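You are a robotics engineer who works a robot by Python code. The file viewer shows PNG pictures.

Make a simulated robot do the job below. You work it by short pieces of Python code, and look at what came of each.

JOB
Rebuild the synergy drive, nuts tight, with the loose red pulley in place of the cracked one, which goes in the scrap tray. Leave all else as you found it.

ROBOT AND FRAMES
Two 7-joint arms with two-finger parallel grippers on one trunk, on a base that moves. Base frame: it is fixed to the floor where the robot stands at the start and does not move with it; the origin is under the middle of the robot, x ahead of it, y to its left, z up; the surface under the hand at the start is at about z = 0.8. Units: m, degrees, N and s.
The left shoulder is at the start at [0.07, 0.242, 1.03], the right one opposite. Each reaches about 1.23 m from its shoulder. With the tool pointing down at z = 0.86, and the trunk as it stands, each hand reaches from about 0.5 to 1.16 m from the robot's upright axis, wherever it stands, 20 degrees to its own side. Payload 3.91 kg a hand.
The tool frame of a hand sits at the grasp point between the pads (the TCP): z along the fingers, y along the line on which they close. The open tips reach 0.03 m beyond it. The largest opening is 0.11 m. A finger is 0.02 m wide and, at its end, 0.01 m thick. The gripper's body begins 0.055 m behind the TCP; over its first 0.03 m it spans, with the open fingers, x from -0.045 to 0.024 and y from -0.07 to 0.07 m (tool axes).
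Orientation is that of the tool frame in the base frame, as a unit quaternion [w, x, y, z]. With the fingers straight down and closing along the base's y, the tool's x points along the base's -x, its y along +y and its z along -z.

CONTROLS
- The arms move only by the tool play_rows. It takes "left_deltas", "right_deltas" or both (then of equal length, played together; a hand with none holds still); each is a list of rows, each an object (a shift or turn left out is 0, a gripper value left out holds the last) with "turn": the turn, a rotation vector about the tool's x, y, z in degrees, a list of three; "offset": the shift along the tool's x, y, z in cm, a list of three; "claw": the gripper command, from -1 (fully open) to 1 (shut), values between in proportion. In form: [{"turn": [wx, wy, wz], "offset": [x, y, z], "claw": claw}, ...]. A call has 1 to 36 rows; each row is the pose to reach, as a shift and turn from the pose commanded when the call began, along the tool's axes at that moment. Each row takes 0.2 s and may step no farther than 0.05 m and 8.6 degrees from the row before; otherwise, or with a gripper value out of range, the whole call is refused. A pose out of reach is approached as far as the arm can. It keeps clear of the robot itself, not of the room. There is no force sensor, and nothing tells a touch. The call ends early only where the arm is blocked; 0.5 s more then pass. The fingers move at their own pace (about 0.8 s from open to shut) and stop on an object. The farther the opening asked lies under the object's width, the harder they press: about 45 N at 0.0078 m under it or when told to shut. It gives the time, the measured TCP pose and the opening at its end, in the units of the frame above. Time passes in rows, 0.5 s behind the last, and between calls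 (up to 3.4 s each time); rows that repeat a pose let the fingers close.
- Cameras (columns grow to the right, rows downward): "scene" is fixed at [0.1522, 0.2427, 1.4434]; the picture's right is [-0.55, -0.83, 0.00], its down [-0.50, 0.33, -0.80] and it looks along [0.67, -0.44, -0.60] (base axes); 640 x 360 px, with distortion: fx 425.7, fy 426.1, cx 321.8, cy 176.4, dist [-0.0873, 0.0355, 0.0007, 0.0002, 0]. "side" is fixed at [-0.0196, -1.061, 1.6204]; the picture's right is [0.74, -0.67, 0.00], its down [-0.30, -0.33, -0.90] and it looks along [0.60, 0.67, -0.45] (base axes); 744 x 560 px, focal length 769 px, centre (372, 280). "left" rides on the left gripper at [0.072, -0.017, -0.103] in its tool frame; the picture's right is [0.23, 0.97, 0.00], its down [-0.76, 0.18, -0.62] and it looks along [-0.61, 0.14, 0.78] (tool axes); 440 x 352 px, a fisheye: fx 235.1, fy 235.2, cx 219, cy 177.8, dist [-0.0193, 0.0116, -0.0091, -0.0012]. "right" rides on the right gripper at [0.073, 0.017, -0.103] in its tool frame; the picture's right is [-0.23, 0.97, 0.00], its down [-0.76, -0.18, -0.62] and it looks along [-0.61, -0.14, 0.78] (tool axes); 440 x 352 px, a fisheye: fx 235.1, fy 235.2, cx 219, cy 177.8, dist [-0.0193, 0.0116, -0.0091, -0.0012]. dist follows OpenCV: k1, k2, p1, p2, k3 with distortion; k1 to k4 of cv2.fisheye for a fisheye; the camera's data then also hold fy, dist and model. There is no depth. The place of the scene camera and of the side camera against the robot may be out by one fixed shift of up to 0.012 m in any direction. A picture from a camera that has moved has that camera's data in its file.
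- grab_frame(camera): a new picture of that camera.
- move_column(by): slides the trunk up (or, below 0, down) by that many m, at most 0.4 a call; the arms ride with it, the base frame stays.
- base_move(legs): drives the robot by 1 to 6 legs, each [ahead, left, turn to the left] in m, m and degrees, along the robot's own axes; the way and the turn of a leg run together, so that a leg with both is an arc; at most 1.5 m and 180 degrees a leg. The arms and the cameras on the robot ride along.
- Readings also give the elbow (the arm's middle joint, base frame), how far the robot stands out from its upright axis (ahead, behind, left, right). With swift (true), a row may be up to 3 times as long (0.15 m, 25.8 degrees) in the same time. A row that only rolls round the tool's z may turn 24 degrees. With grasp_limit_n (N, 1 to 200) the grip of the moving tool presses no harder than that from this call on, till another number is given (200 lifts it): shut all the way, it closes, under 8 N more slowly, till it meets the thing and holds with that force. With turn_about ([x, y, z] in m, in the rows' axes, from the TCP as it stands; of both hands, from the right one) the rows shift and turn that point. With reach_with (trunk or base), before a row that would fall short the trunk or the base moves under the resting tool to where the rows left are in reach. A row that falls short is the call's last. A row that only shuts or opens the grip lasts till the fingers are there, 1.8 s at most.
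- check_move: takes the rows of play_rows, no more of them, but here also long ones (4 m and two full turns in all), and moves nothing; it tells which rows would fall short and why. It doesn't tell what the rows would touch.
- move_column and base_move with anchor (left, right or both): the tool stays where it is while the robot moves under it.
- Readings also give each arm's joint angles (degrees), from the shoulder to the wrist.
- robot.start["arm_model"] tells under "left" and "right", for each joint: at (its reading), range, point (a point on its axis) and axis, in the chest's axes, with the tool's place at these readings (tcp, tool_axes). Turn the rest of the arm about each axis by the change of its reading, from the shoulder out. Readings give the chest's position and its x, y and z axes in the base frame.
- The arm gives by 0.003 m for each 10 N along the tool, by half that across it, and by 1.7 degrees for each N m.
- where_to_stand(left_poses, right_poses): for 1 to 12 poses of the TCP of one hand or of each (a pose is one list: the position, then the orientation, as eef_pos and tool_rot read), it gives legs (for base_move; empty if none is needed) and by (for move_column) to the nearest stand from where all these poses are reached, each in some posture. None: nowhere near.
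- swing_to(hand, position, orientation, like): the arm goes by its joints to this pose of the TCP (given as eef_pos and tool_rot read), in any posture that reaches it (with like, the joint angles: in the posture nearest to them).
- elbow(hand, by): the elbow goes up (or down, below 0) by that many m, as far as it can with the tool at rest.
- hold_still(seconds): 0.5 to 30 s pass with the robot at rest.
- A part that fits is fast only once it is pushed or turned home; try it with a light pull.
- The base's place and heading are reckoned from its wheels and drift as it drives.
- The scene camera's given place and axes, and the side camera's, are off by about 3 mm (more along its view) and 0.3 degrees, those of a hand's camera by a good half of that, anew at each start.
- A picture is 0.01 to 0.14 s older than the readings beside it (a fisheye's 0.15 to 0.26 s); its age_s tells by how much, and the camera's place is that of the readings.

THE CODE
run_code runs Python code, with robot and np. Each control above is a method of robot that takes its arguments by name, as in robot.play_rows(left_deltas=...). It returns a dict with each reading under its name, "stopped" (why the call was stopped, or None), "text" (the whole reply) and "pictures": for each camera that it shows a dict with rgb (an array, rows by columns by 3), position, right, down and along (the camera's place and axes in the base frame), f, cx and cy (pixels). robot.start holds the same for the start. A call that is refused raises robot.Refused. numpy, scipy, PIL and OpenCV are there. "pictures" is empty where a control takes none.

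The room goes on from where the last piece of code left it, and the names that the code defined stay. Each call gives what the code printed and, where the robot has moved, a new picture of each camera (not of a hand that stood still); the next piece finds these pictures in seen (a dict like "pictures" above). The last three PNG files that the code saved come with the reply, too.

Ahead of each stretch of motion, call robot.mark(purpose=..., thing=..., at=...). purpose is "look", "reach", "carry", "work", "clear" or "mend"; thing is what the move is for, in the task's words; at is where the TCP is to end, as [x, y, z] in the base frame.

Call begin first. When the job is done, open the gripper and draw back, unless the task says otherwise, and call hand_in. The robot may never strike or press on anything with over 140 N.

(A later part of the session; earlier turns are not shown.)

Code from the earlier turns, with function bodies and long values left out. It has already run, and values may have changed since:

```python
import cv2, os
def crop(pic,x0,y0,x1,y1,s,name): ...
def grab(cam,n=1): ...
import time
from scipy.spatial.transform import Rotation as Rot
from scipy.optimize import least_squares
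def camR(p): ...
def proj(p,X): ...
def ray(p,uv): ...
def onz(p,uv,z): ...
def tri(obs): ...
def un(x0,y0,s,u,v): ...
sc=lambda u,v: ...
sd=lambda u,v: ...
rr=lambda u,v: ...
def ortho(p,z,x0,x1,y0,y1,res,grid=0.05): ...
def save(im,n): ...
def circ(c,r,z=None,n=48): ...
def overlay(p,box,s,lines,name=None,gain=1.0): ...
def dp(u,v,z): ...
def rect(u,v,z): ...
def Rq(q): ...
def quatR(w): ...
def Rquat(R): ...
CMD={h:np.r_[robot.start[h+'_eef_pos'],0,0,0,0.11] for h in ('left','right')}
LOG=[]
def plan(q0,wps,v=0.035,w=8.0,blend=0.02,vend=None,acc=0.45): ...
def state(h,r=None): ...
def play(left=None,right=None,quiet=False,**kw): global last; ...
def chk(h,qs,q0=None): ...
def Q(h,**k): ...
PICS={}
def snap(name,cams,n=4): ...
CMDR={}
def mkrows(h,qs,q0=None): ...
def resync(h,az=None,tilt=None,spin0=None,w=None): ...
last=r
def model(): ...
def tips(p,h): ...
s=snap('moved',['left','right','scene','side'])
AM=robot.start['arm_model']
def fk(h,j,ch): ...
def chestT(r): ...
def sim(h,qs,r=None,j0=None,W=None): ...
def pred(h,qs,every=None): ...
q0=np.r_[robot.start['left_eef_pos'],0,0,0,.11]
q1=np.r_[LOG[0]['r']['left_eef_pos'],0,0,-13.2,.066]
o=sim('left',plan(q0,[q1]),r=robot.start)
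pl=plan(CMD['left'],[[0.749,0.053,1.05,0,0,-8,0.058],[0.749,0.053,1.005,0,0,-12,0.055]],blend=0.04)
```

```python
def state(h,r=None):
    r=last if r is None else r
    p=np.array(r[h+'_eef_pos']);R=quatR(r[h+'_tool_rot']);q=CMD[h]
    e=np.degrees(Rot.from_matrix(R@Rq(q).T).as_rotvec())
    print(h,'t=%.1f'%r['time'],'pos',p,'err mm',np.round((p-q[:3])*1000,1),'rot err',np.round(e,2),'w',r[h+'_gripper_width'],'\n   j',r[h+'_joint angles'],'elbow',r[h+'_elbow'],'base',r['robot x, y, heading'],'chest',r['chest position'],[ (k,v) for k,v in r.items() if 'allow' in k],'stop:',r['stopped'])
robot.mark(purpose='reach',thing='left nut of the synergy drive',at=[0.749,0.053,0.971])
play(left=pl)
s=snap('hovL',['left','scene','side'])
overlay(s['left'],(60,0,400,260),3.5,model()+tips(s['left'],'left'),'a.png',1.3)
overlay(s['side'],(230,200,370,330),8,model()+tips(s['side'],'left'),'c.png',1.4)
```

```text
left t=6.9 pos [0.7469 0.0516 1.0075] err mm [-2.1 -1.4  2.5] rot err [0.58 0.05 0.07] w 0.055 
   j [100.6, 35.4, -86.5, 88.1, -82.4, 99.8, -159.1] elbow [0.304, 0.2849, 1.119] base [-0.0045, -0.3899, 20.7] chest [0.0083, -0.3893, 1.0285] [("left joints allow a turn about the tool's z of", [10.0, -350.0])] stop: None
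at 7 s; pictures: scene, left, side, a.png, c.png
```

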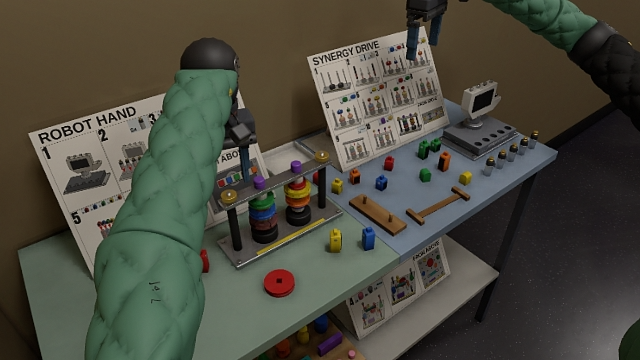

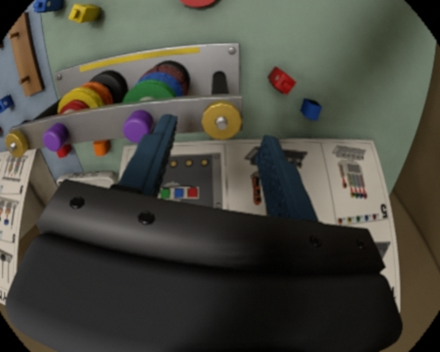

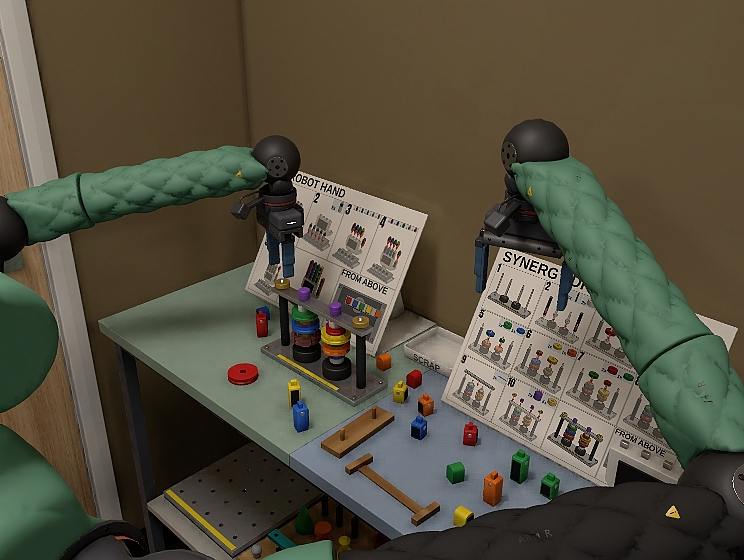

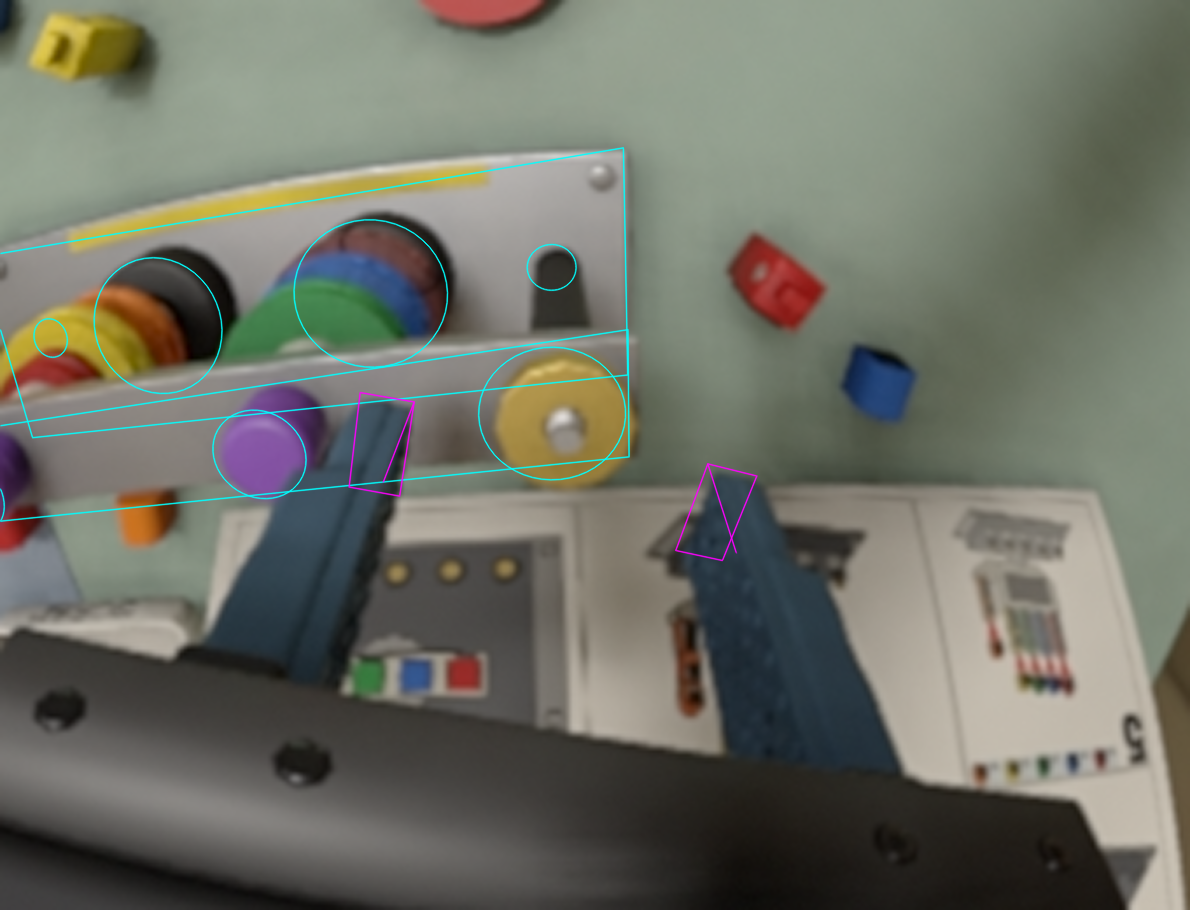

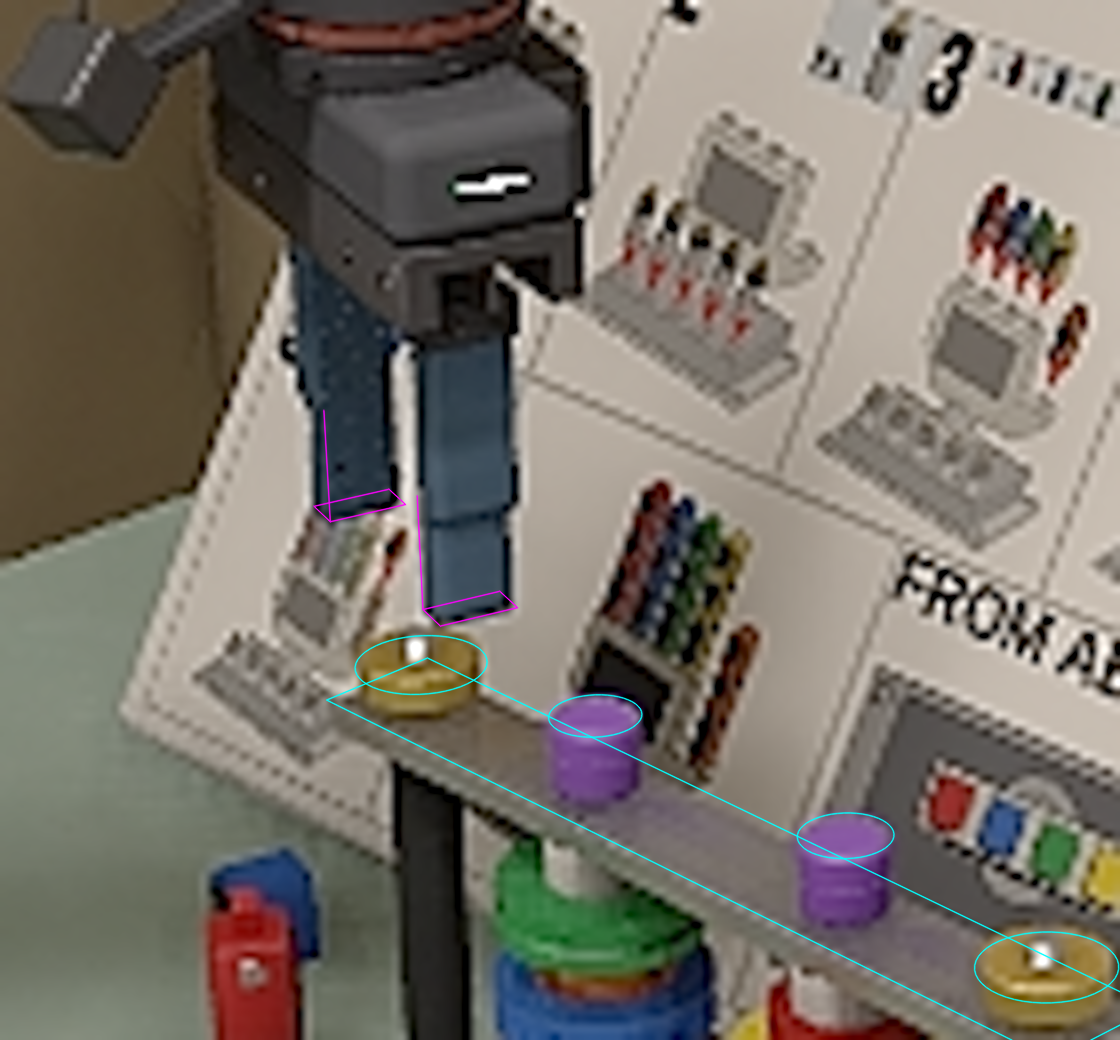

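```python
from scipy.ndimage import map_coordinates, gaussian_filter
from scipy.spatial import ConvexHull
def score(p,kind):
    key='sc_'+kind
    if key in p: return p[key]
    a=p['rgbf'] if 'rgbf' in p else p['rgb'].astype(float)
    R,G,B=a[...,0],a[...,1],a[...,2]
    s={'purple':(R+B)/2-G,'brass':(R+G)/2-B+0.3*(R-G),'yellow':(R+G)/2-B,'red':R-(G+B)/2,'orange':R-B,'green':G-(R+B)/2,'blue':B-(R+G)/2,'white':(R+G+B)/3,'dark':-(R+G+B)/3}[kind]
    p[key]=gaussian_filter(s,0.4); return p[key]
def cylpts(c,r,h,n=72,Rm=None):
    a=np.linspace(0,2*np.pi,n,endpoint=False); ring=np.stack([r*np.cos(a),r*np.sin(a),0*a],1)
    P_=np.r_[ring,ring-[0,0,h]]
    if Rm is not None: P_=P_@Rm.T
    return P_+np.array(c)
def hull(p,c,r,h,Rm=None):
    uv=proj(p,cylpts(c,r,h,Rm=Rm)); H=ConvexHull(uv); return uv[H.vertices],H.equations
def edges(p,c,r,h,kind,rng=3,thr=4,Rm=None,mask=None):
    Vx,_=hull(p,c,r,h,Rm); Vx=np.r_[Vx,Vx[:1]]; d=np.r_[0,np.cumsum(np.linalg.norm(np.diff(Vx,axis=0),axis=1))]
    t=np.linspace(0,d[-1],int(max(d[-1]/1.5,20)),endpoint=False)
    f=lambda t:np.stack([np.interp(t%d[-1],d,Vx[:,0]),np.interp(t%d[-1],d,Vx[:,1])],1)
    Pn=f(t);T=f(t+.7)-f(t-.7);T/=np.linalg.norm(T,axis=1,keepdims=True);N=np.stack([T[:,1],-T[:,0]],1)
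    if np.mean(np.sum(N*(Pn-Pn.mean(0)),1))<0:N=-N
    S=score(p,kind); ks=np.arange(-rng-1,rng+1.01,0.1); out=[]
    for a,n_ in zip(Pn,N):
        if mask is not None and not mask(a): continue
        xy=a+ks[:,None]*n_
        if xy.min()<1 or xy[:,0].max()>S.shape[1]-2 or xy[:,1].max()>S.shape[0]-2: continue
        v=map_coordinates(S,[xy[:,1],xy[:,0]],order=1); v=gaussian_filter(v,4); g=(v[:-20]-v[20:])/2; i=np.argmax(g)
        if g[i]>thr and 0<i<len(g)-1: out.append(a+ks[i+10]*n_)
    return np.array(out).reshape(-1,2)
def sdist(p,E,c,r,h,Rm=None):
    _,eq=hull(p,c,r,h,Rm); return (E@eq[:,:2].T+eq[:,2]).max(1)
def fitcyl(p,c,r,h,kind,rng=5,thr=4,free='xyr',Rm=None,mask=None,show=None,s=10):
    c=np.array(c,float); par=np.r_[c,r,h]; idx=['xyzrh'.index(k) for k in free]
    for it,rg in enumerate((rng,min(rng,3),2)):
        E=edges(p,par[:3],par[3],par[4],kind,rg,thr,Rm,mask)
        def res(x):
            q=par.copy();q[idx]=x/1000; return sdist(p,E,q[:3],q[3],q[4],Rm)
        o=least_squares(res,par[idx]*1000,loss='cauchy',f_scale=0.5 if it else 1.0,diff_step=None,x_scale=1.0); par[idx]=o.x/1000
    rs=res(o.x)
    im=None
    if show:
        Vx,_=hull(p,par[:3],par[3],par[4],Rm); b=np.r_[Vx.min(0)-8,Vx.max(0)+8].astype(int); b[:2]=np.maximum(b[:2],0)
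        ss=max(2,int(s*45/max(b[2]-b[0],b[3]-b[1])))
        pts=cylpts(par[:3],par[3],par[4],Rm=Rm)
        im=overlay(p,b,ss,[np.r_[pts[:72],pts[:1]],np.r_[pts[72:],pts[72:73]]],None,1.3)
        for e in E: cv2.circle(im,tuple(int(round(a)) for a in (e-b[:2]+.5)*ss-.5),1,(255,0,0),-1)
    return par,E,np.median(np.abs(rs)),im
def mosaic(ims,name,W=1500):
    rows=[];cur=[];w=0
    for im in ims:
        if w+im.shape[1]>W and cur: rows.append(cur);cur=[];w=0
        cur.append(im);w+=im.shape[1]+4
    rows.append(cur); H=sum(max(i.shape[0] for i in r)+4 for r in rows); out=np.zeros((H,max(W,max(i.shape[1] for i in ims)),3),np.uint8);y=0;xm=0
    for r in rows:
        x=0
        for im in r: out[y:y+im.shape[0],x:x+im.shape[1]]=im;x+=im.shape[1]+4
        xm=max(xm,x);y+=max(i.shape[0] for i in r)+4
    save(out[:,:xm],name)
OBJ={'nutL':(dp(.1075,0,.948),.015,.009,'brass'),'nutR':(dp(-.1075,0,.948),.015,.009,'brass'),'capL':(dp(.043,0,.956),.0105,.017,'purple'),'capR':(dp(-.043,0,.956),.0105,.017,'purple')}
ED=[];ims=[]
for pn,cam in [('hovL','left'),('moved','left'),('blk','left'),('start','right'),('moved','right'),('moved','side'),('start','scene')]:
    p=PICS[pn][cam]
    for k,(c,r_,h_,kind) in OBJ.items():
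        if pn=='blk': c=c+[.002,.004,0]
        uv=proj(p,c)[0]
        if cam in('left','right') and (np.hypot(uv[0]-219,uv[1]-178)>228 or uv[0]>428 or uv[0]<10): continue
        par,E,m,im=fitcyl(p,c,r_,h_,kind,show=True,s=6); print(pn,cam,k,par,len(E),round(m,2)); ED.append((pn,cam,k,E)); ims.append(im)
mosaic(ims,'a.png')
```

```text
hovL left nutL [0.7505 0.0552 0.948  0.0149 0.009 ] 81 0.21
hovL left nutR [ 0.7635 -0.1698  0.948   0.015   0.009 ] 50 0.1
hovL left capL [ 0.7526 -0.012   0.956   0.0102  0.017 ] 60 0.2
hovL left capR [ 0.7579 -0.1004  0.956   0.0102  0.017 ] 41 0.12
moved left nutL [0.7504 0.0566 0.948  0.0142 0.009 ] 48 0.1
moved left nutR [ 0.7634 -0.1631  0.948   0.0142  0.009 ] 47 0.19
moved left capL [ 0.7533 -0.0103  0.956   0.0102  0.017 ] 42 0.11
moved left capR [ 0.7586 -0.0967  0.956   0.0102  0.017 ] 43 0.18
blk left nutL [0.7506 0.0576 0.948  0.0145 0.009 ] 57 0.1
blk left nutR [ 0.7627 -0.1622  0.948   0.0136  0.009 ] 43 0.21
blk left capL [ 0.754  -0.0082  0.956   0.0098  0.017 ] 41 0.3
blk left capR [ 0.7589 -0.0942  0.956   0.0097  0.017 ] 41 0.31
start right nutR [ 0.766  -0.1577  0.948   0.0142  0.009 ] 41 0.1
start right capR [ 0.7606 -0.0936  0.956   0.01    0.017 ] 32 0.11
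moved right nutR [ 0.7648 -0.1579  0.948   0.0144  0.009 ] 33 0.2
moved side nutL [0.7502 0.0579 0.948  0.0137 0.009 ] 25 0.15
moved side nutR [ 0.7645 -0.1593  0.948   0.0143  0.009 ] 31 0.12
moved side capL [ 0.7518 -0.0109  0.956   0.0101  0.017 ] 27 0.1
moved side capR [ 0.7576 -0.0971  0.956   0.0101  0.017 ] 28 0.09
start scene nutL [0.7575 0.0498 0.948  0.0143 0.009 ] 31 0.12
start scene nutR [ 0.7724 -0.1675  0.948   0.0142  0.009 ] 27 0.2
start scene capL [ 0.7583 -0.0149  0.956   0.0098  0.017 ] 26 0.19
start scene capR [ 0.764  -0.1008  0.956   0.0094  0.017 ] 24 0.18
at 7 s; pictures: a.png
```

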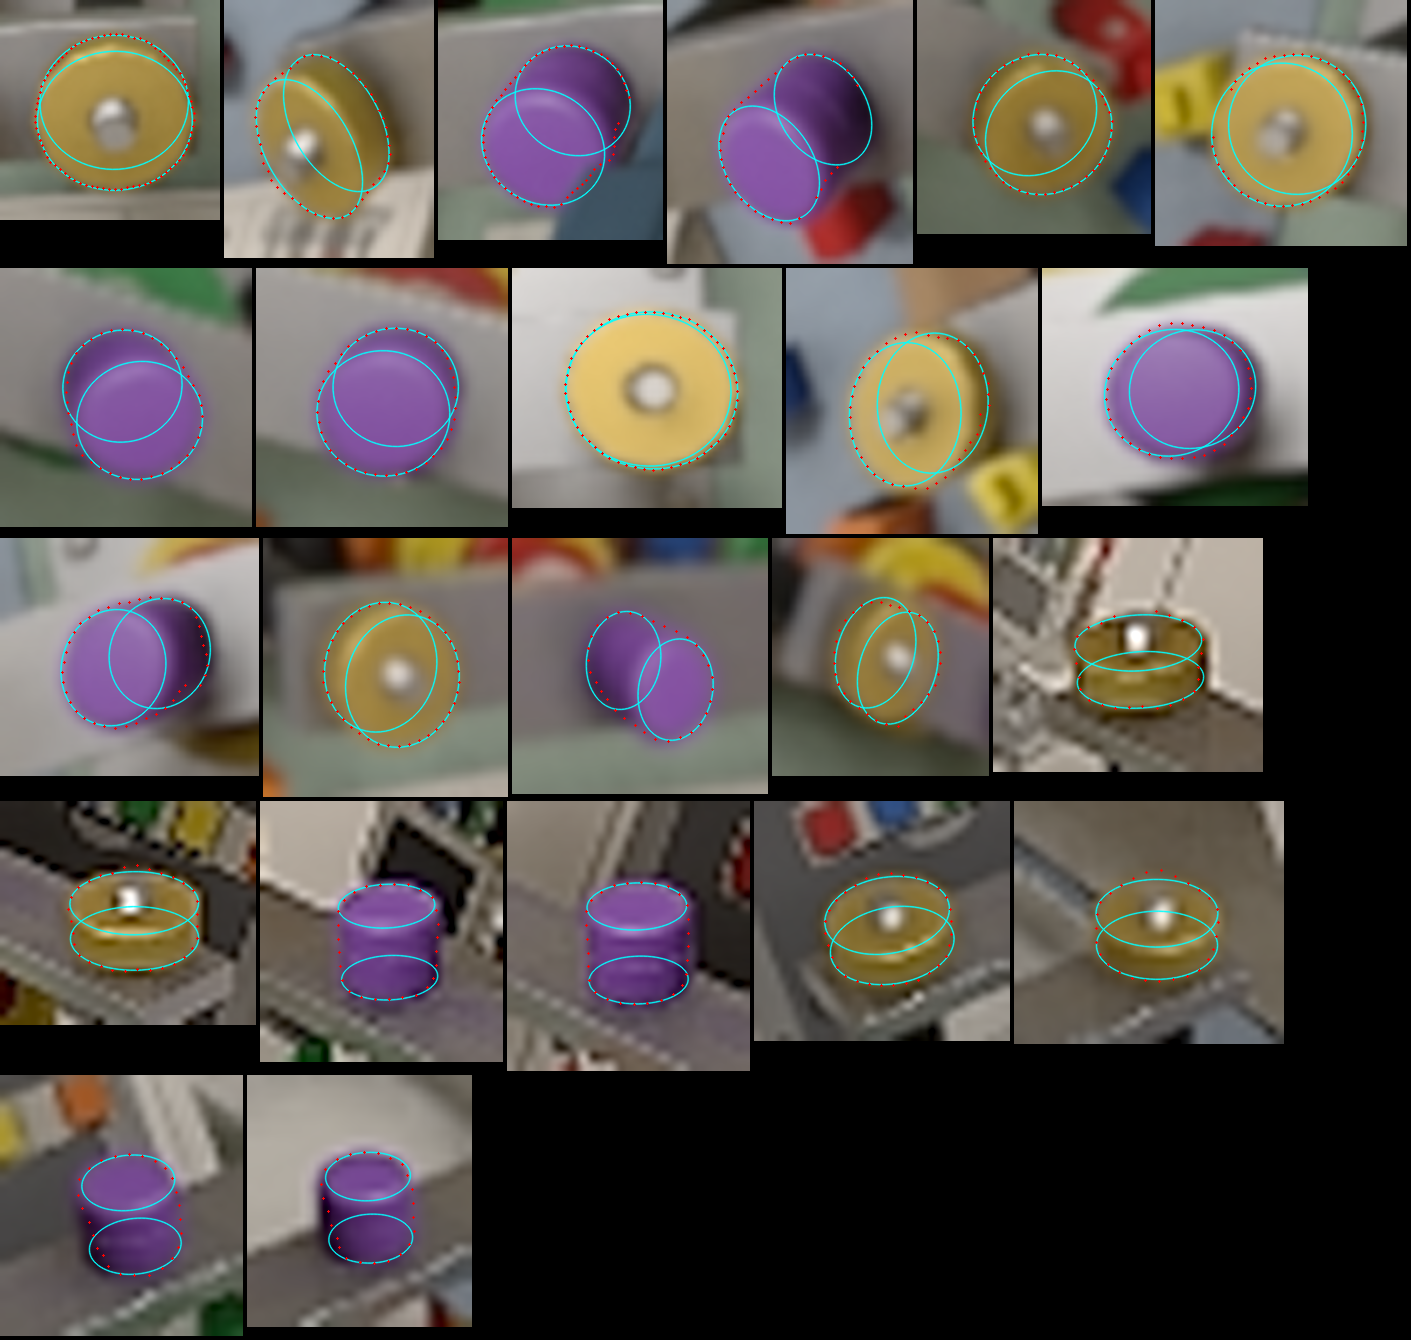

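```python
def adj(p,dt,dr,local=True):
    """camera with corrected pose; dt,dr in camera axes (m, rad)"""
    R=camR(p); q={k:v for k,v in p.items()}
    R2=Rot.from_rotvec(-np.array(dr)).as_matrix()@R
    q['position']=np.array(p['position'])+R.T@dt; q['right'],q['down'],q['along']=R2; return q
def shiftcam(p,d,yaw_,about):
    Rz=Rot.from_euler('z',yaw_).as_matrix(); q=dict(p)
    q['position']=Rz@(np.array(p['position'])-about)+about+d
    for k in('right','down','along'): q[k]=Rz@np.array(p[k])
    return q
class BA:
    def __init__(s): s.v={};s.n=0;s.x0=[];s.sg=[]
    def add(s,name,x0,sg):
        x0=np.atleast_1d(np.array(x0,float)); s.v[name]=slice(s.n,s.n+len(x0)); s.n+=len(x0); s.x0+=list(x0); s.sg+=list(np.broadcast_to(sg,x0.shape))
    def solve(s,f):
        x0=np.array(s.x0);sg=np.array(s.sg)
        def res(z):
            x=x0+z*sg; return np.r_[f({k:x[i] for k,i in s.v.items()}),z]
        o=least_squares(res,np.zeros(s.n),method='trf',x_scale='jac',diff_step=None,max_nfev=25)
        x=x0+o.x*sg; cov=np.linalg.inv(o.jac.T@o.jac); sd=np.sqrt(np.diag(cov))*sg
        s.cost=o.cost; return {k:x[i] for k,i in s.v.items()},{k:sd[i] for k,i in s.v.items()}
deg=np.pi/180
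b=BA()
b.add('drive',[0.757,-0.053,3.6*deg],[.02,.02,.05]); b.add('u',[.108,.043],.01); b.add('zb',.939,.02); b.add('h',[.009,.017],.003); b.add('r',[.0145,.0102],.002)
for c in('left','right'): b.add(c,np.zeros(6),[.001]*3+[.12*deg]*3)
for c in('side','scene'): b.add(c,np.zeros(6),[.005]*3+[.25*deg]*3)
b.add('old',np.zeros(3),[.005,.005,.3*deg])
views=sorted(set((e[0],e[1]) for e in ED))
for v in views:
    if v[1] in('left','right'): b.add(v,np.zeros(6),[.0005]*3+[.1*deg]*3)
def camof(x,v):
    p=PICS[v[0]][v[1]]; q=adj(p,x[v[1]][:3],x[v[1]][3:])
    if v in x: q=adj(q,x[v][:3],x[v][3:])
    if v[0] in('start','blk') and v[1] in('left','right'): q=shiftcam(q,np.r_[x['old'][:2],0],x['old'][2],np.array([.75,-.05,0]))
    return q
def objs(x):
    cx,cy,a=x['drive'];o={}
    for k,u,i in(('nutL',x['u'][0],0),('nutR',-x['u'][0],0),('capL',x['u'][1],1),('capR',-x['u'][1],1)):
        o[k]=(np.array([cx-u*np.sin(a),cy+u*np.cos(a),x['zb'][0]+x['h'][i]]),x['r'][i],x['h'][i])
    return o
def f(x):
    cams={v:camof(x,v) for v in views};o=objs(x);R_=[]
    for pn,cam,k,E in ED:
        d=sdist(cams[pn,cam],E,*o[k]); d=np.sign(d)*np.sqrt(np.log1p((d/.5)**2))*.5
        R_.append(d/0.3*np.sqrt(6/len(E)))
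    return np.concatenate(R_)
t=time.time();X1,SD=b.solve(f);print(time.time()-t,b.cost)
for k in X1: print(k,np.round(X1[k]*1000,1),np.round(SD[k]*1000,1))
print(objs(X1))
p=PICS['hovL']['left'];q=camof(X1,('hovL','left'))
print('nut in tool frame',p['left_R'].T@(objs(X1)['nutL'][0]-p['left_p']))
```

```text
13.543949127197266 91.67384295762717
drive [755.6 -53.2  62.6] [0.9 0.9 2.1]
u [108.2  43. ] [0.3 0.2]
zb [943.] [1.1]
h [ 9.9 14.6] [0.3 0.3]
r [13.9 10.3] [0.1 0.1]
left [-0.4  0.5  0.8  0.8  2.9 -1.8] [0.9 0.8 0.9 1.9 1.6 1.7]
right [ 0.6 -0.4 -0.6  0.8  1.1  0.3] [0.9 0.8 0.9 2.  1.9 1.9]
side [-1.9 -1.4  3.3  0.7  1.2  1. ] [3.6 3.6 4.1 2.6 2.5 2.9]
scene [-1.2  1.6 -5.9 -1.5  1.   1.6] [3.  2.9 2.8 3.3 3.4 2.8]
old [-1.8 -2.3  2.5] [0.7 0.7 2.4]
('blk', 'left') [-0.1  0.3 -0.5  0.3 -0.6 -1.1] [0.5 0.5 0.4 1.7 1.6 1.6]
('hovL', 'left') [-0.2 -0.2  1.1 -0.1  1.9 -0.4] [0.4 0.4 0.4 1.6 1.5 1.4]
('moved', 'left') [ 0.1  0.  -0.4  0.3  0.7  0.2] [0.4 0.4 0.4 1.5 1.5 1.4]
('moved', 'right') [ 0.1 -0.2 -0.2  0.9  0.9 -0.6] [0.5 0.5 0.5 1.6 1.5 1.6]
('start', 'right') [ 0.1  0.1  0.  -0.3 -0.1  0.8] [0.5 0.5 0.5 1.6 1.5 1.6]
{'nutL': (array([0.7488, 0.0547, 0.9529]), np.float64(0.013932190864366378), np.float64(0.00993777549223191)), 'nutR': (array([ 0.7623, -0.1612,  0.9529]), np.float64(0.013932190864366378), np.float64(0.00993777549223191)), 'capL': (array([ 0.7529, -0.0103,  0.9575]), np.float64(0.010256804315797846), np.float64(0.014581227476935875)), 'capR': (array([ 0.7583, -0.0961,  0.9575]), np.float64(0.010256804315797846), np.float64(0.014581227476935875))}
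nut in tool frame [-0.0014  0.0029  0.0546]
at 7 s; pictures: none, as the robot has not moved
```

```python
resync('left',w=0.055)
NL=np.array([0.7492,0.0548])
pl=plan(CMD['left'],[[NL[0],NL[1],0.995,0,0,-12,0.048],[NL[0],NL[1],0.9745,0,0,-12,0.042]],v=0.015,blend=0.008)
print(len(pl))
play(left=pl)
s=snap('nutL0',['left','side'])
def tool(p,X,h=None):
    h=h or p['cam']; return p[h+'_R'].T@(np.array(X)-p[h+'_p'])
p=s['left']
for z in (0.949,0.951,0.953):
    par,E,m,im=fitcyl(p,np.r_[NL,z],.0145,.01,'brass',show=True); print(par,m,tool(p,par[:3]))
mosaic([overlay(p,(140,80,310,220),5,tips(p,'left'),None,1.3),im],'a.png')
overlay(s['side'],(255,250,315,310),14,tips(s['side'],'left'),'c.png',1.4)
```

```text
5
left t=8.5 pos [0.7513 0.0529 0.9737] err mm [ 2.1 -1.9 -0.8] rot err [-0.48 -0.18 -0.05] w 0.0421 
   j [98.3, 35.9, -86.8, 88.6, -83.6, 97.4, -159.3] elbow [0.3047, 0.2882, 1.1012] base [-0.0045, -0.3899, 20.7] chest [0.0083, -0.3893, 1.0285] [("left joints allow a turn about the tool's z of", [10.0, -330.0])] stop: None
[0.7513 0.0547 0.949  0.0147 0.01  ] 0.20940369892190347 [0.0005 0.002  0.0247]
[0.7502 0.0547 0.951  0.0144 0.01  ] 0.2077858762311564 [0.0016 0.0017 0.0227]
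[0.7491 0.0547 0.953  0.0142 0.01  ] 0.28817627622811415 [0.0027 0.0015 0.0207]
at 9 s; pictures: scene, left, side, a.png, c.png
```

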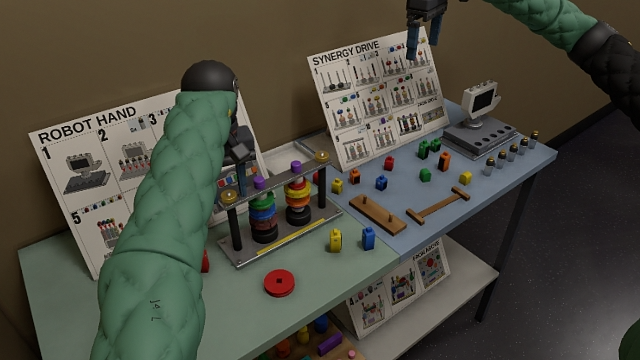

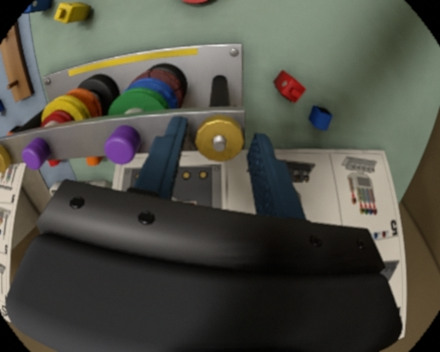

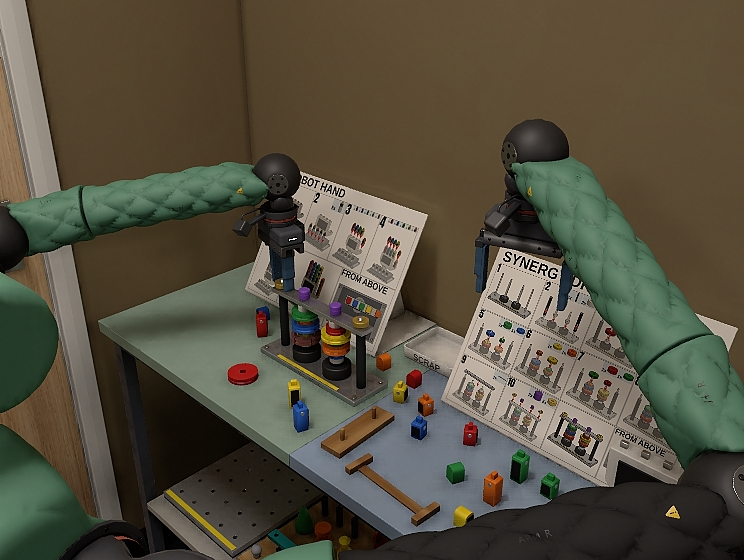

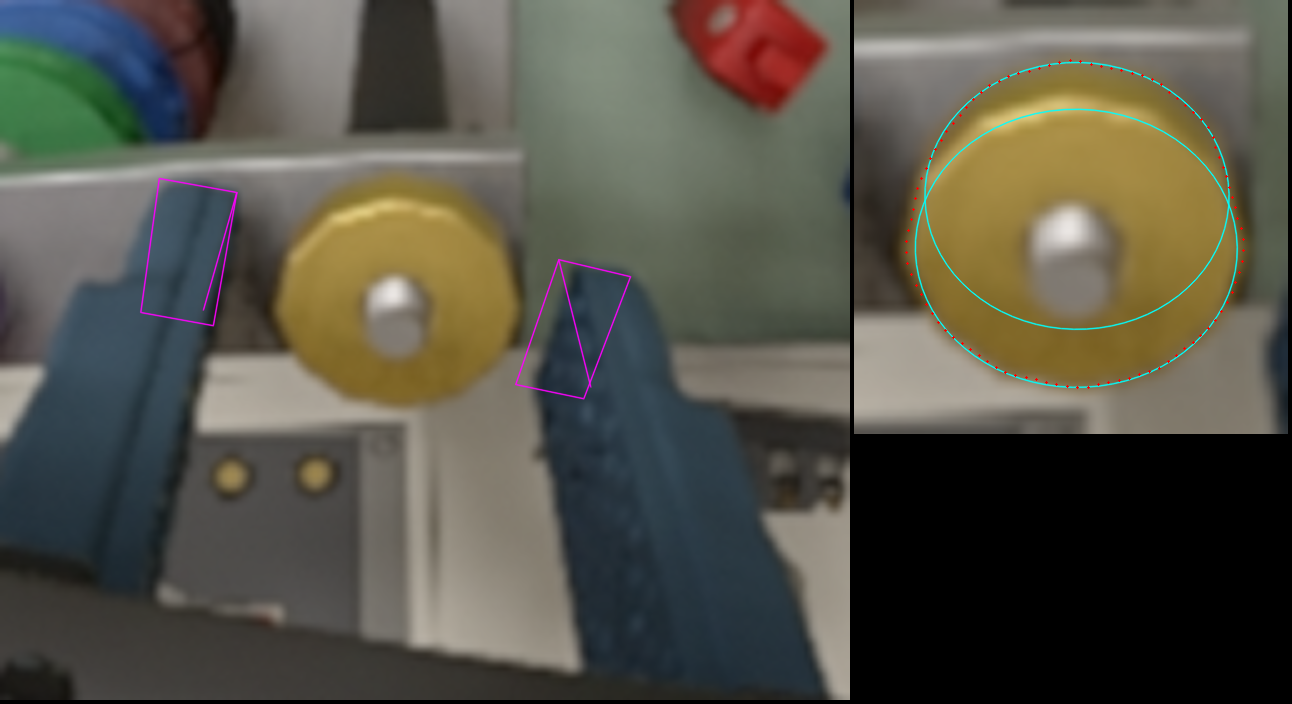

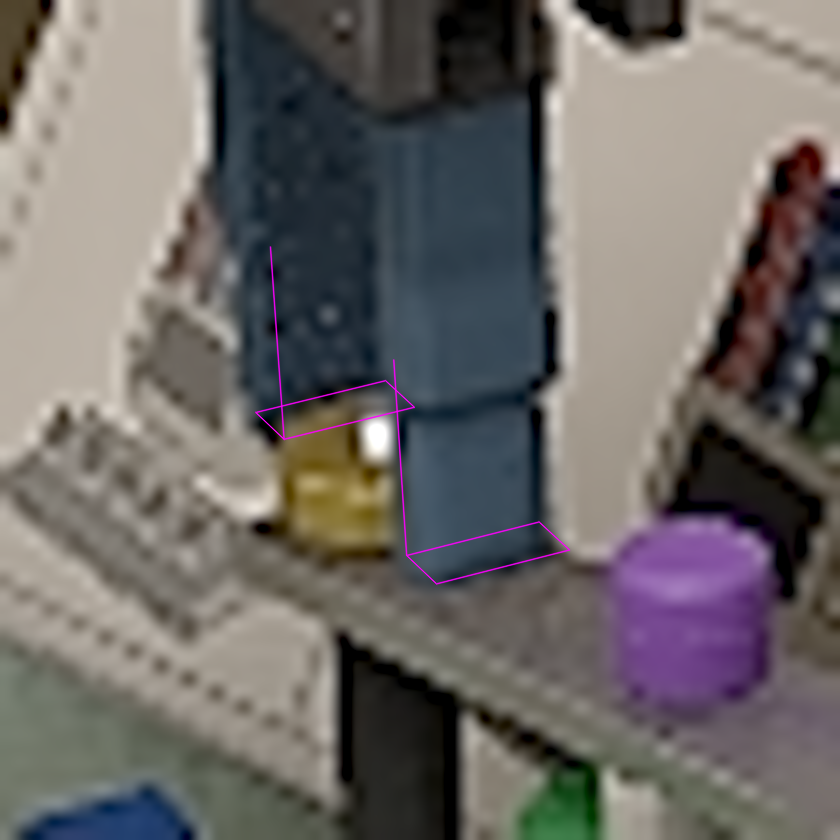

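```python
r=robot.grab_frame(camera='left'); print(r.keys()); print(r['text']); print({k:v for k,v in r['pictures']['left'].items() if k!='rgb'})
print({k:v for k,v in last['pictures']['left'].items() if k!='rgb'})
print({k:v for k,v in PICS['nutL0']['left'].items() if k in('position','right','down','along')})
for n in('start','blk','moved','hovL','nutL0'):
    p=PICS[n]['left']; print(n,tool(p,p['position']),(camR(p)@p['left_R']).ravel())
a=last['pictures']['left']['rgb'].astype(np.float32).mean(2);b_=r['pictures']['left']['rgb'].astype(np.float32).mean(2)
print(cv2.phaseCorrelate(a[40:115,130:300].copy(),b_[40:115,130:300].copy()))
```

```text
dict_keys(['stopped', 'text', 'taken', 'pictures'])
taken
{'position': array([0.6766, 0.0541, 1.0786]), 'right': array([-0.0196,  0.9998, -0.0075]), 'down': array([0.7798, 0.0199, 0.6256]), 'along': array([ 0.6256,  0.0064, -0.7801]), 'f': 235.1, 'cx': 219.0, 'cy': 177.8, 'fy': 235.2, 'dist': array([-0.0193,  0.0116, -0.0091, -0.0012]), 'model': 'fisheye', 'age_s': 0.22}
Traceback (most recent call last):
  File "code17", line 3, in <module>
    print({k:v for k,v in last['pictures']['left'].items() if k!='rgb'})
                          ~~~~~~~~~~~~~~~~^^^^^^^^
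KeyError: 'left'
at 9 s; pictures: none, as the robot has not moved
```

```python
print(last['text'])
print({k:v for k,v in PICS['nutL0']['left'].items() if k in('position','right','down','along')})
for n in('start','blk','moved','hovL','nutL0'):
    p=PICS[n]['left']; print(n,tool(p,p['position']),(camR(p)@p['left_R']).ravel())
for n in('start','moved'):
    p=PICS[n]['right']; print(n,tool(p,p['position']),(camR(p)@p['right_R']).ravel())
a=PICS['nutL0']['left']['rgb'].astype(np.float32).mean(2);b_=r['pictures']['left']['rgb'].astype(np.float32).mean(2)
print(cv2.phaseCorrelate(a[40:116,130:300].copy(),b_[40:116,130:300].copy()))
print({k:v for k,v in seen['left'].items() if k!='rgb'})
```

```text
time: 8.5
left_eef_pos: [0.7513, 0.0529, 0.9737]
left_tool_rot: [0.002, 0.105, 0.995, -0.004]
left_gripper_width: 0.0421
left_joint angles: [98.3, 35.9, -86.8, 88.6, -83.6, 97.4, -159.3]
left_elbow: [0.3047, 0.2882, 1.1012]
right_eef_pos: [0.803, -0.4668, 1.1285]
right_tool_rot: [-0.001, -0.179, 0.984, 0.0]
right_gripper_width: 0.1101
right_joint angles: [100.6, 55.4, -71.0, 101.3, -78.1, 115.4, -130.5]
right_elbow: [0.6058, -0.8745, 1.1045]
left joints allow a turn about the tool's z of: [10.0, -330.0]
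trunk travel left (down, up): [-0.476, 0.464]
robot x, y, heading: [-0.0045, -0.3899, 20.7]
stands out: [0.921, 0.27, 0.614, 0.762]
chest position: [0.0083, -0.3893, 1.0285]
chest axes: [[0.9361, 0.3516, -0.0103], [-0.3516, 0.9361, 0.0014], [0.0101, 0.0023, 0.9999]]
{'position': array([0.6766, 0.0541, 1.0786]), 'right': array([-0.0196,  0.9998, -0.0075]), 'down': array([0.7798, 0.0199, 0.6256]), 'along': array([ 0.6256,  0.0064, -0.7801])}
start [ 0.0727 -0.016  -0.1039] [ 0.2281  0.9736  0.001  -0.7626  0.1793 -0.6216 -0.6054  0.141   0.7834]
blk [ 0.0733 -0.0169 -0.1031] [ 0.2253  0.9743 -0.0016 -0.7596  0.1747 -0.6264 -0.6101  0.1424  0.7795]
moved [ 0.072  -0.0174 -0.1036] [ 0.2258  0.9742 -0.0003 -0.7615  0.1763 -0.6237 -0.6075  0.141   0.7817]
hovL [ 0.0717 -0.0152 -0.1053] [ 0.2273  0.9738  0.0021 -0.761   0.179  -0.6236 -0.6076  0.1401  0.7817]
nutL0 [ 0.0728 -0.0152 -0.1051] [ 0.2278  0.9737 -0.001  -0.7615  0.1776 -0.6233 -0.6068  0.1427  0.782 ]
start [ 0.0709  0.0172 -0.1035] [-0.2291  0.9734  0.0008 -0.7606 -0.1785 -0.6242 -0.6075 -0.1436  0.7813]
moved [ 0.0707  0.0159 -0.1031] [-0.227   0.9739 -0.0004 -0.7612 -0.1777 -0.6238 -0.6075 -0.1413  0.7816]
((-0.011833156682058643, 0.017409165072528765), 0.9918649299939474)
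{'position': array([0.6766, 0.0541, 1.0786]), 'right': array([-0.0196,  0.9998, -0.0075]), 'down': array([0.7798, 0.0199, 0.6256]), 'along': array([ 0.6256,  0.0064, -0.7801]), 'f': 235.1, 'cx': 219.0, 'cy': 177.8, 'fy': 235.2, 'dist': array([-0.0193,  0.0116, -0.0091, -0.0012]), 'model': 'fisheye', 'age_s': 0.22}
at 9 s; pictures: none, as the robot has not moved
```

```python
def T_(p,R): T=np.eye(4);T[:3,:3]=R;T[:3,3]=p;return T
def orthn(M): u,s_,vt=np.linalg.svd(M);return u@vt
HE={'left':T_([0.0723,-0.0167,-0.1033],orthn(np.array([[0.2269,0.9739,0.0002],[-0.7612,0.1774,-0.6237],[-0.607,0.1414,0.782]])).T),
    'right':T_([0.0726,0.0167,-0.1033],orthn(np.array([[-0.2275,0.9738,0.0002],[-0.761,-0.178,-0.6239],[-0.6073,-0.1421,0.7816]])).T)}
HE0={k:v.copy() for k,v in HE.items()}
def camT(p): return T_(p['position'],camR(p).T)
def setcam(p,T):
    q=dict(p);q['position']=T[:3,3].copy();q['right'],q['down'],q['along']=T[:3,:3].T;return q
def cmdT(h): return T_(CMD[h][:3],CMDR[h][1] if h in CMDR and np.allclose(CMDR[h][0],CMD[h]) else Rq(CMD[h]))
def measT(h,r=None): r=last if r is None else r; return T_(r[h+'_eef_pos'],quatR(r[h+'_tool_rot']))
def picT(p,h): return camT(p)@np.linalg.inv(HE0[h])
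inv=np.linalg.inv
def pT(n,h): p=PICS[n][h]; return T_(p[h+'_p'],p[h+'_R'])
B2=cmdT('left');M1=pT('hovL','left');B1=T_([0.749,0.053,1.005],Rq([0,0,0,0,0,-12,0]));M0=pT('moved','left')
B0=M1@inv(B1)@M0
SM={'left':[(B0,M0),(B0,picT(PICS['moved']['left'],'left')),(M1,M1),(M1,picT(PICS['hovL']['left'],'left')),(B2,measT('left')),(B2,picT(PICS['nutL0']['left'],'left'))]}
Br=cmdT('right');SM['right']=[(Br,pT('moved','right')),(Br,picT(PICS['moved']['right'],'right')),(Br,measT('right',LOG[1]['r'])),(Br,measT('right'))]
def recal(h,apply=True,pos=True):
    S_=SM[h]; rv=np.mean([Rot.from_matrix(m[:3,:3]@b[:3,:3].T).as_rotvec() for b,m in S_],0); R=Rot.from_rotvec(rv).as_matrix()
    t=np.mean([m[:3,3]-R@b[:3,3] for b,m in S_],0); E=T_(t,R); cur=cmdT(h); new=E@cur
    print(h,'recal: shift at tool mm',np.round((new-cur)[:3,3]*1000,2),'rot',np.round(np.degrees(rv),2),'n',len(S_))
    if apply:
        SM[h]=[(E@b,m) for b,m in S_]; q=CMD[h].copy();q[:3]=new[:3,3];CMD[h]=q;CMDR[h]=(q.copy(),new[:3,:3])
    return E
recal('left');recal('right')
for b,m in SM['left']: print(np.round((m-b)[:3,3]*1000,1),np.round(np.degrees(Rot.from_matrix(m[:3,:3]@b[:3,:3].T).as_rotvec()),2))
def snap(name,cams,n=4,free=()):
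    out={}
    for c in cams:
        p=grab(c,n); p['cam']=c; p['raw']={k:p[k] for k in('position','right','down','along')}
        for h in ('left','right'):
            T=cmdT(h);p[h+'_p']=T[:3,3];p[h+'_R']=T[:3,:3];p[h+'_cmd']=CMD[h].copy();p[h+'_w']=last[h+'_gripper_width'];p[h+'_meas']=measT(h)
        if c in HE:
            Tp=picT(p,c);p['pic_T']=Tp;T=cmdT(c)
            print('  ',c,'picture pose - cmd mm',np.round((Tp-T)[:3,3]*1000,1),np.round(np.degrees(Rot.from_matrix(Tp[:3,:3]@T[:3,:3].T).as_rotvec()),2))
            if c in free: SM[c]+=[(T,Tp),(T,measT(c))]
            p=setcam(p,T@HE[c])
        out[c]=p
    PICS[name]=out; return out
p=setcam(PICS['nutL0']['left'],cmdT('left')@HE['left']);p['left_p']=cmdT('left')[:3,3];p['left_R']=cmdT('left')[:3,:3]
par,E,m,im=fitcyl(p,np.r_[NL,.951],.0145,.01,'brass'); print(CMD['left'],par,tool(p,par[:3]))
NLc=par[:2].copy()
robot.mark(purpose='work',thing='unscrew the left nut',at=[NLc[0],NLc[1],0.974])
q=Q('left',p=[NLc[0],NLc[1],0.9738])
rows=[q]; q=q.copy();q[6]=0; rows+=[q,q]
for sp in (-6,4,18,34,50,66,82,96,108): q=q.copy();q[5]=sp;rows.append(q)
play(left=rows)
s=snap('nutL1',['left','side'])
p=s['left'];par,E,m,im=fitcyl(p,np.r_[NLc,.951],.0145,.01,'brass',show=True); print(par,m,tool(p,par[:3]))
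mosaic([overlay(p,(140,80,310,220),5,tips(p,'left'),None,1.3),im],'a.png')
overlay(s['side'],(255,250,315,310),14,tips(s['side'],'left'),'c.png',1.4)
```

```text
left recal: shift at tool mm [ 1.62  0.18 -0.26] rot [-0.36 -0.08 -0.04] n 6
right recal: shift at tool mm [ 0.79 -0.9  -0.89] rot [0.06 0.01 0.01] n 4
[ 0.5  1.4 -1.8] [-0.22  0.02 -0.03]
[ 1.   0.7 -1.5] [-0.2   0.02 -0.1 ]
[-1.6 -0.4  0.2] [0.36 0.08 0.04]
[-0.7  0.8  2.3] [0.24 0.07 0.06]
[ 0.5 -2.1 -0.5] [-0.12 -0.1  -0.01]
[ 0.3 -0.3  1.3] [-0.06 -0.09  0.04]
[  0.7508   0.055    0.9742   0.       0.     -12.       0.042 ] [0.7492 0.0551 0.951  0.0143 0.01  ] [ 0.0017 -0.0001  0.0232]
left t=11.7 pos [0.7498 0.0543 0.9738] err mm [ 0.6 -0.8  0. ] rot err [-0.11 -0.35 -0.34] w 0.0269 
   j [100.7, 36.2, -90.7, 89.0, -81.8, 95.1, -39.7] elbow [0.3, 0.2897, 1.1181] base [-0.0045, -0.3899, 20.7] chest [0.0099, -0.3896, 1.0324] [("left joints allow a turn about the tool's z of", [130.0, -210.0])] stop: None
   left picture pose - cmd mm [0.6 0.4 0.7] [-0.19 -0.22 -0.23]
[0.7495 0.0555 0.951  0.0141 0.01  ] 0.21392176656623008 [-0.0003 -0.0005  0.0228]
at 12 s; pictures: scene, left, side, a.png, c.png
```

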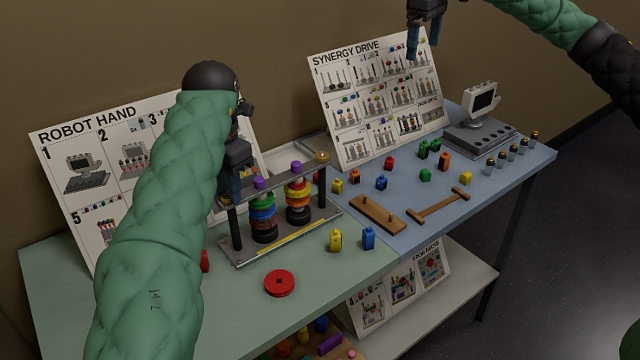

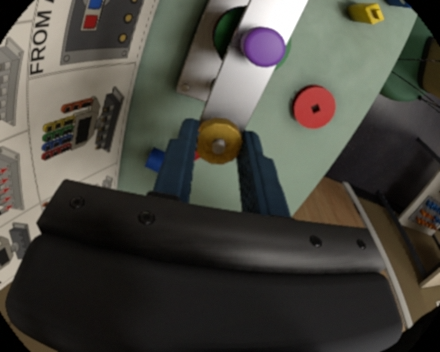

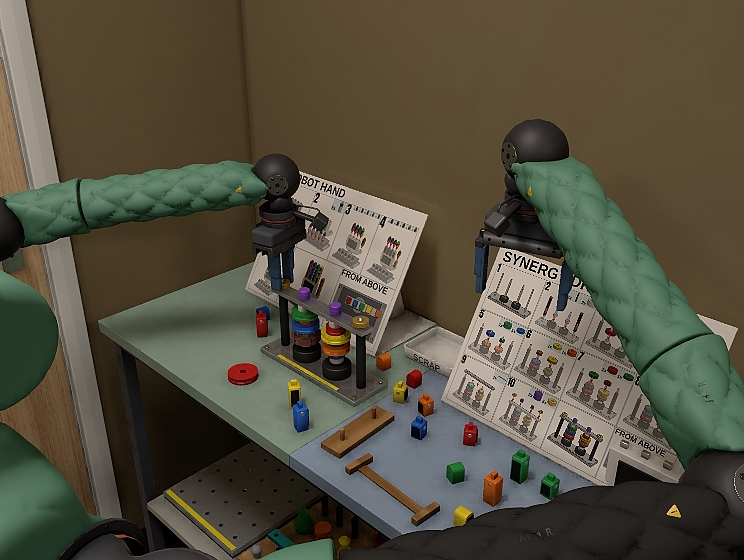

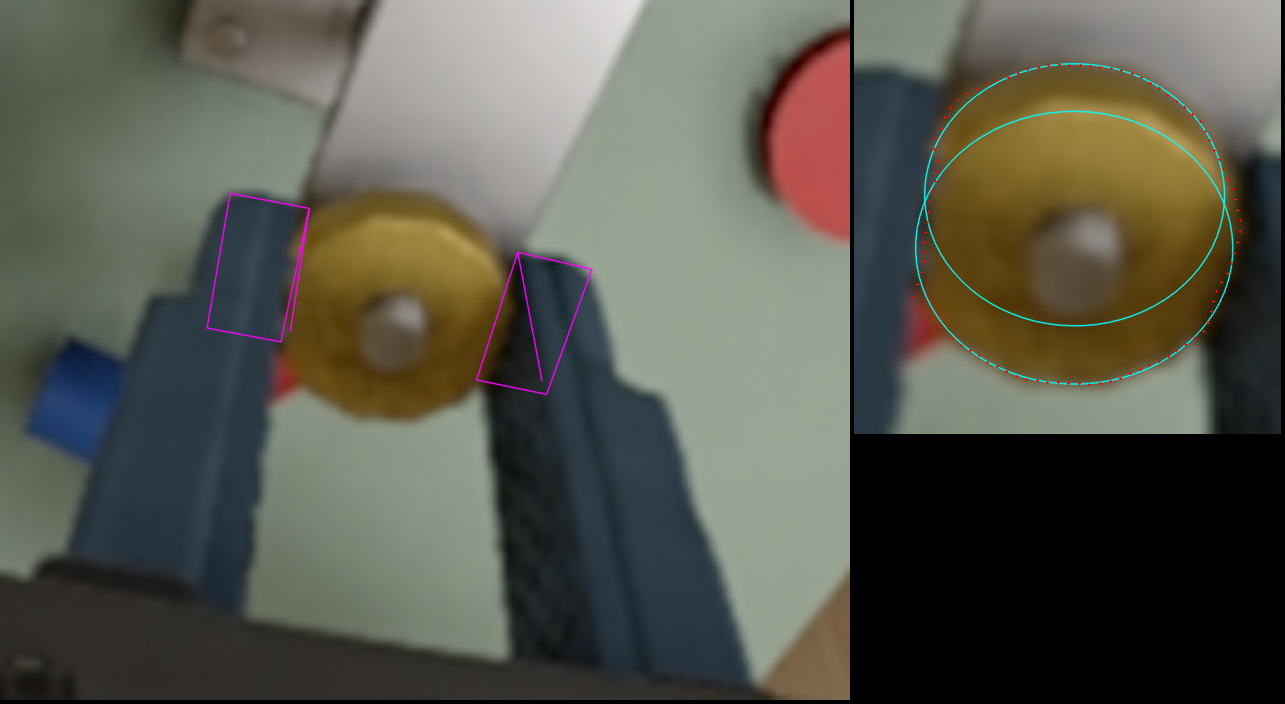

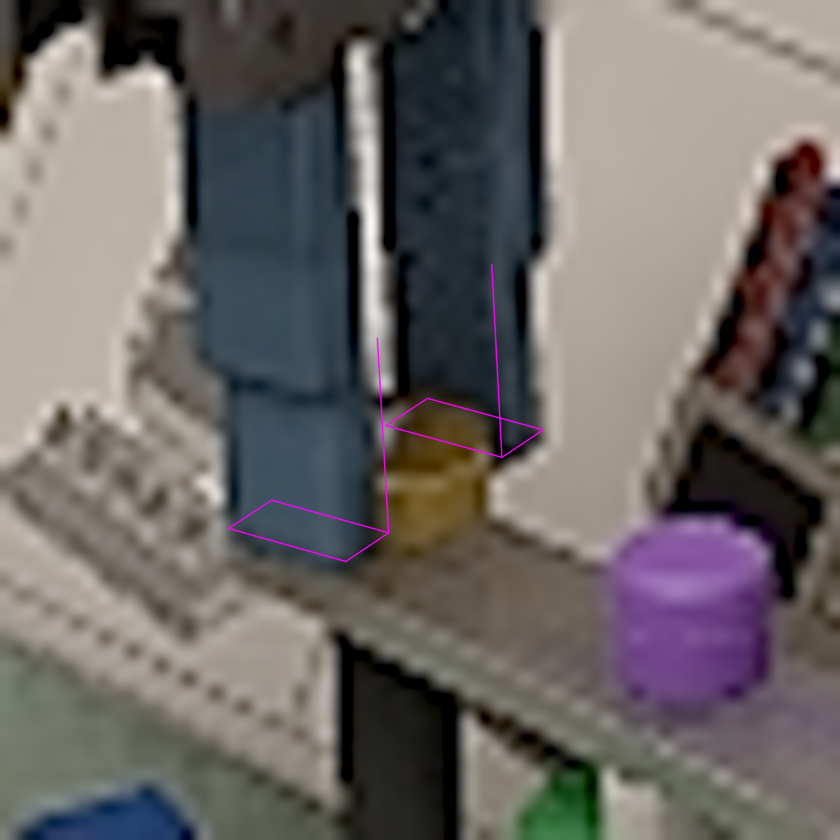

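```python
def spinrows(q0,sp1,dz=0,step=22.0):
    d=sp1-q0[5]; prof=[0.45,0.8]
    n=int(np.ceil(abs(d)/step-2*sum(prof)))+2*len(prof) if abs(d)>step*2.5 else max(int(np.ceil(abs(d)/(step*.6))),1)
    wv=np.ones(n)
    if abs(d)>step*2.5: wv[:2]=prof; wv[-2:]=prof[::-1]
    fr=np.cumsum(wv)/wv.sum(); out=[]
    for f_ in fr:
        q=np.array(q0,float);q[5]+=d*f_;q[2]+=dz*f_;out.append(q)
    return out
try:
    play(left=spinrows(CMD['left'],312,dz=0.002))
except robot.Refused as e:
    print('refused',e)
    rows=[Q('left',dz=0.002)]; play(left=rows+spinrows(rows[0],312))
s=snap('nutL2',['left','side'])
p=s['left'];par,E,m,im=fitcyl(p,np.r_[NLc,.953],.0145,.01,'brass',show=True); print(par,m,tool(p,par[:3]))
mosaic([overlay(PICS[n]['left'],(180,105,260,180),7,[],None,1.5) for n in('nutL0','nutL1','nutL2')],'a.png',1700)
mosaic([overlay(PICS[n]['side'],(262,265,302,305),14,[],None,1.5) for n in('moved','nutL0','nutL2')],'c.png',1700)
```

```text
left t=14.3 pos [0.7484 0.0552 0.9743] err mm [-0.8  0.1 -1.5] rot err [-0.05 -0.1   0.1 ] w 0.0268 
   j [109.5, 35.3, -103.1, 88.9, -74.6, 88.1, 163.1] elbow [0.2896, 0.2768, 1.1778] base [-0.0045, -0.3899, 20.7] chest [0.0101, -0.3892, 1.0284] [("left joints allow a turn about the tool's z of", [330.0, -10.0])] stop: None
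   left picture pose - cmd mm [ 0.2  1.2 -1. ] [-0.06 -0.24  0.08]
[0.7489 0.0545 0.953  0.0142 0.01  ] 0.30750629277017083 [-0.0003 -0.0006  0.0228]
at 14 s; pictures: scene, left, side, a.png, c.png
```

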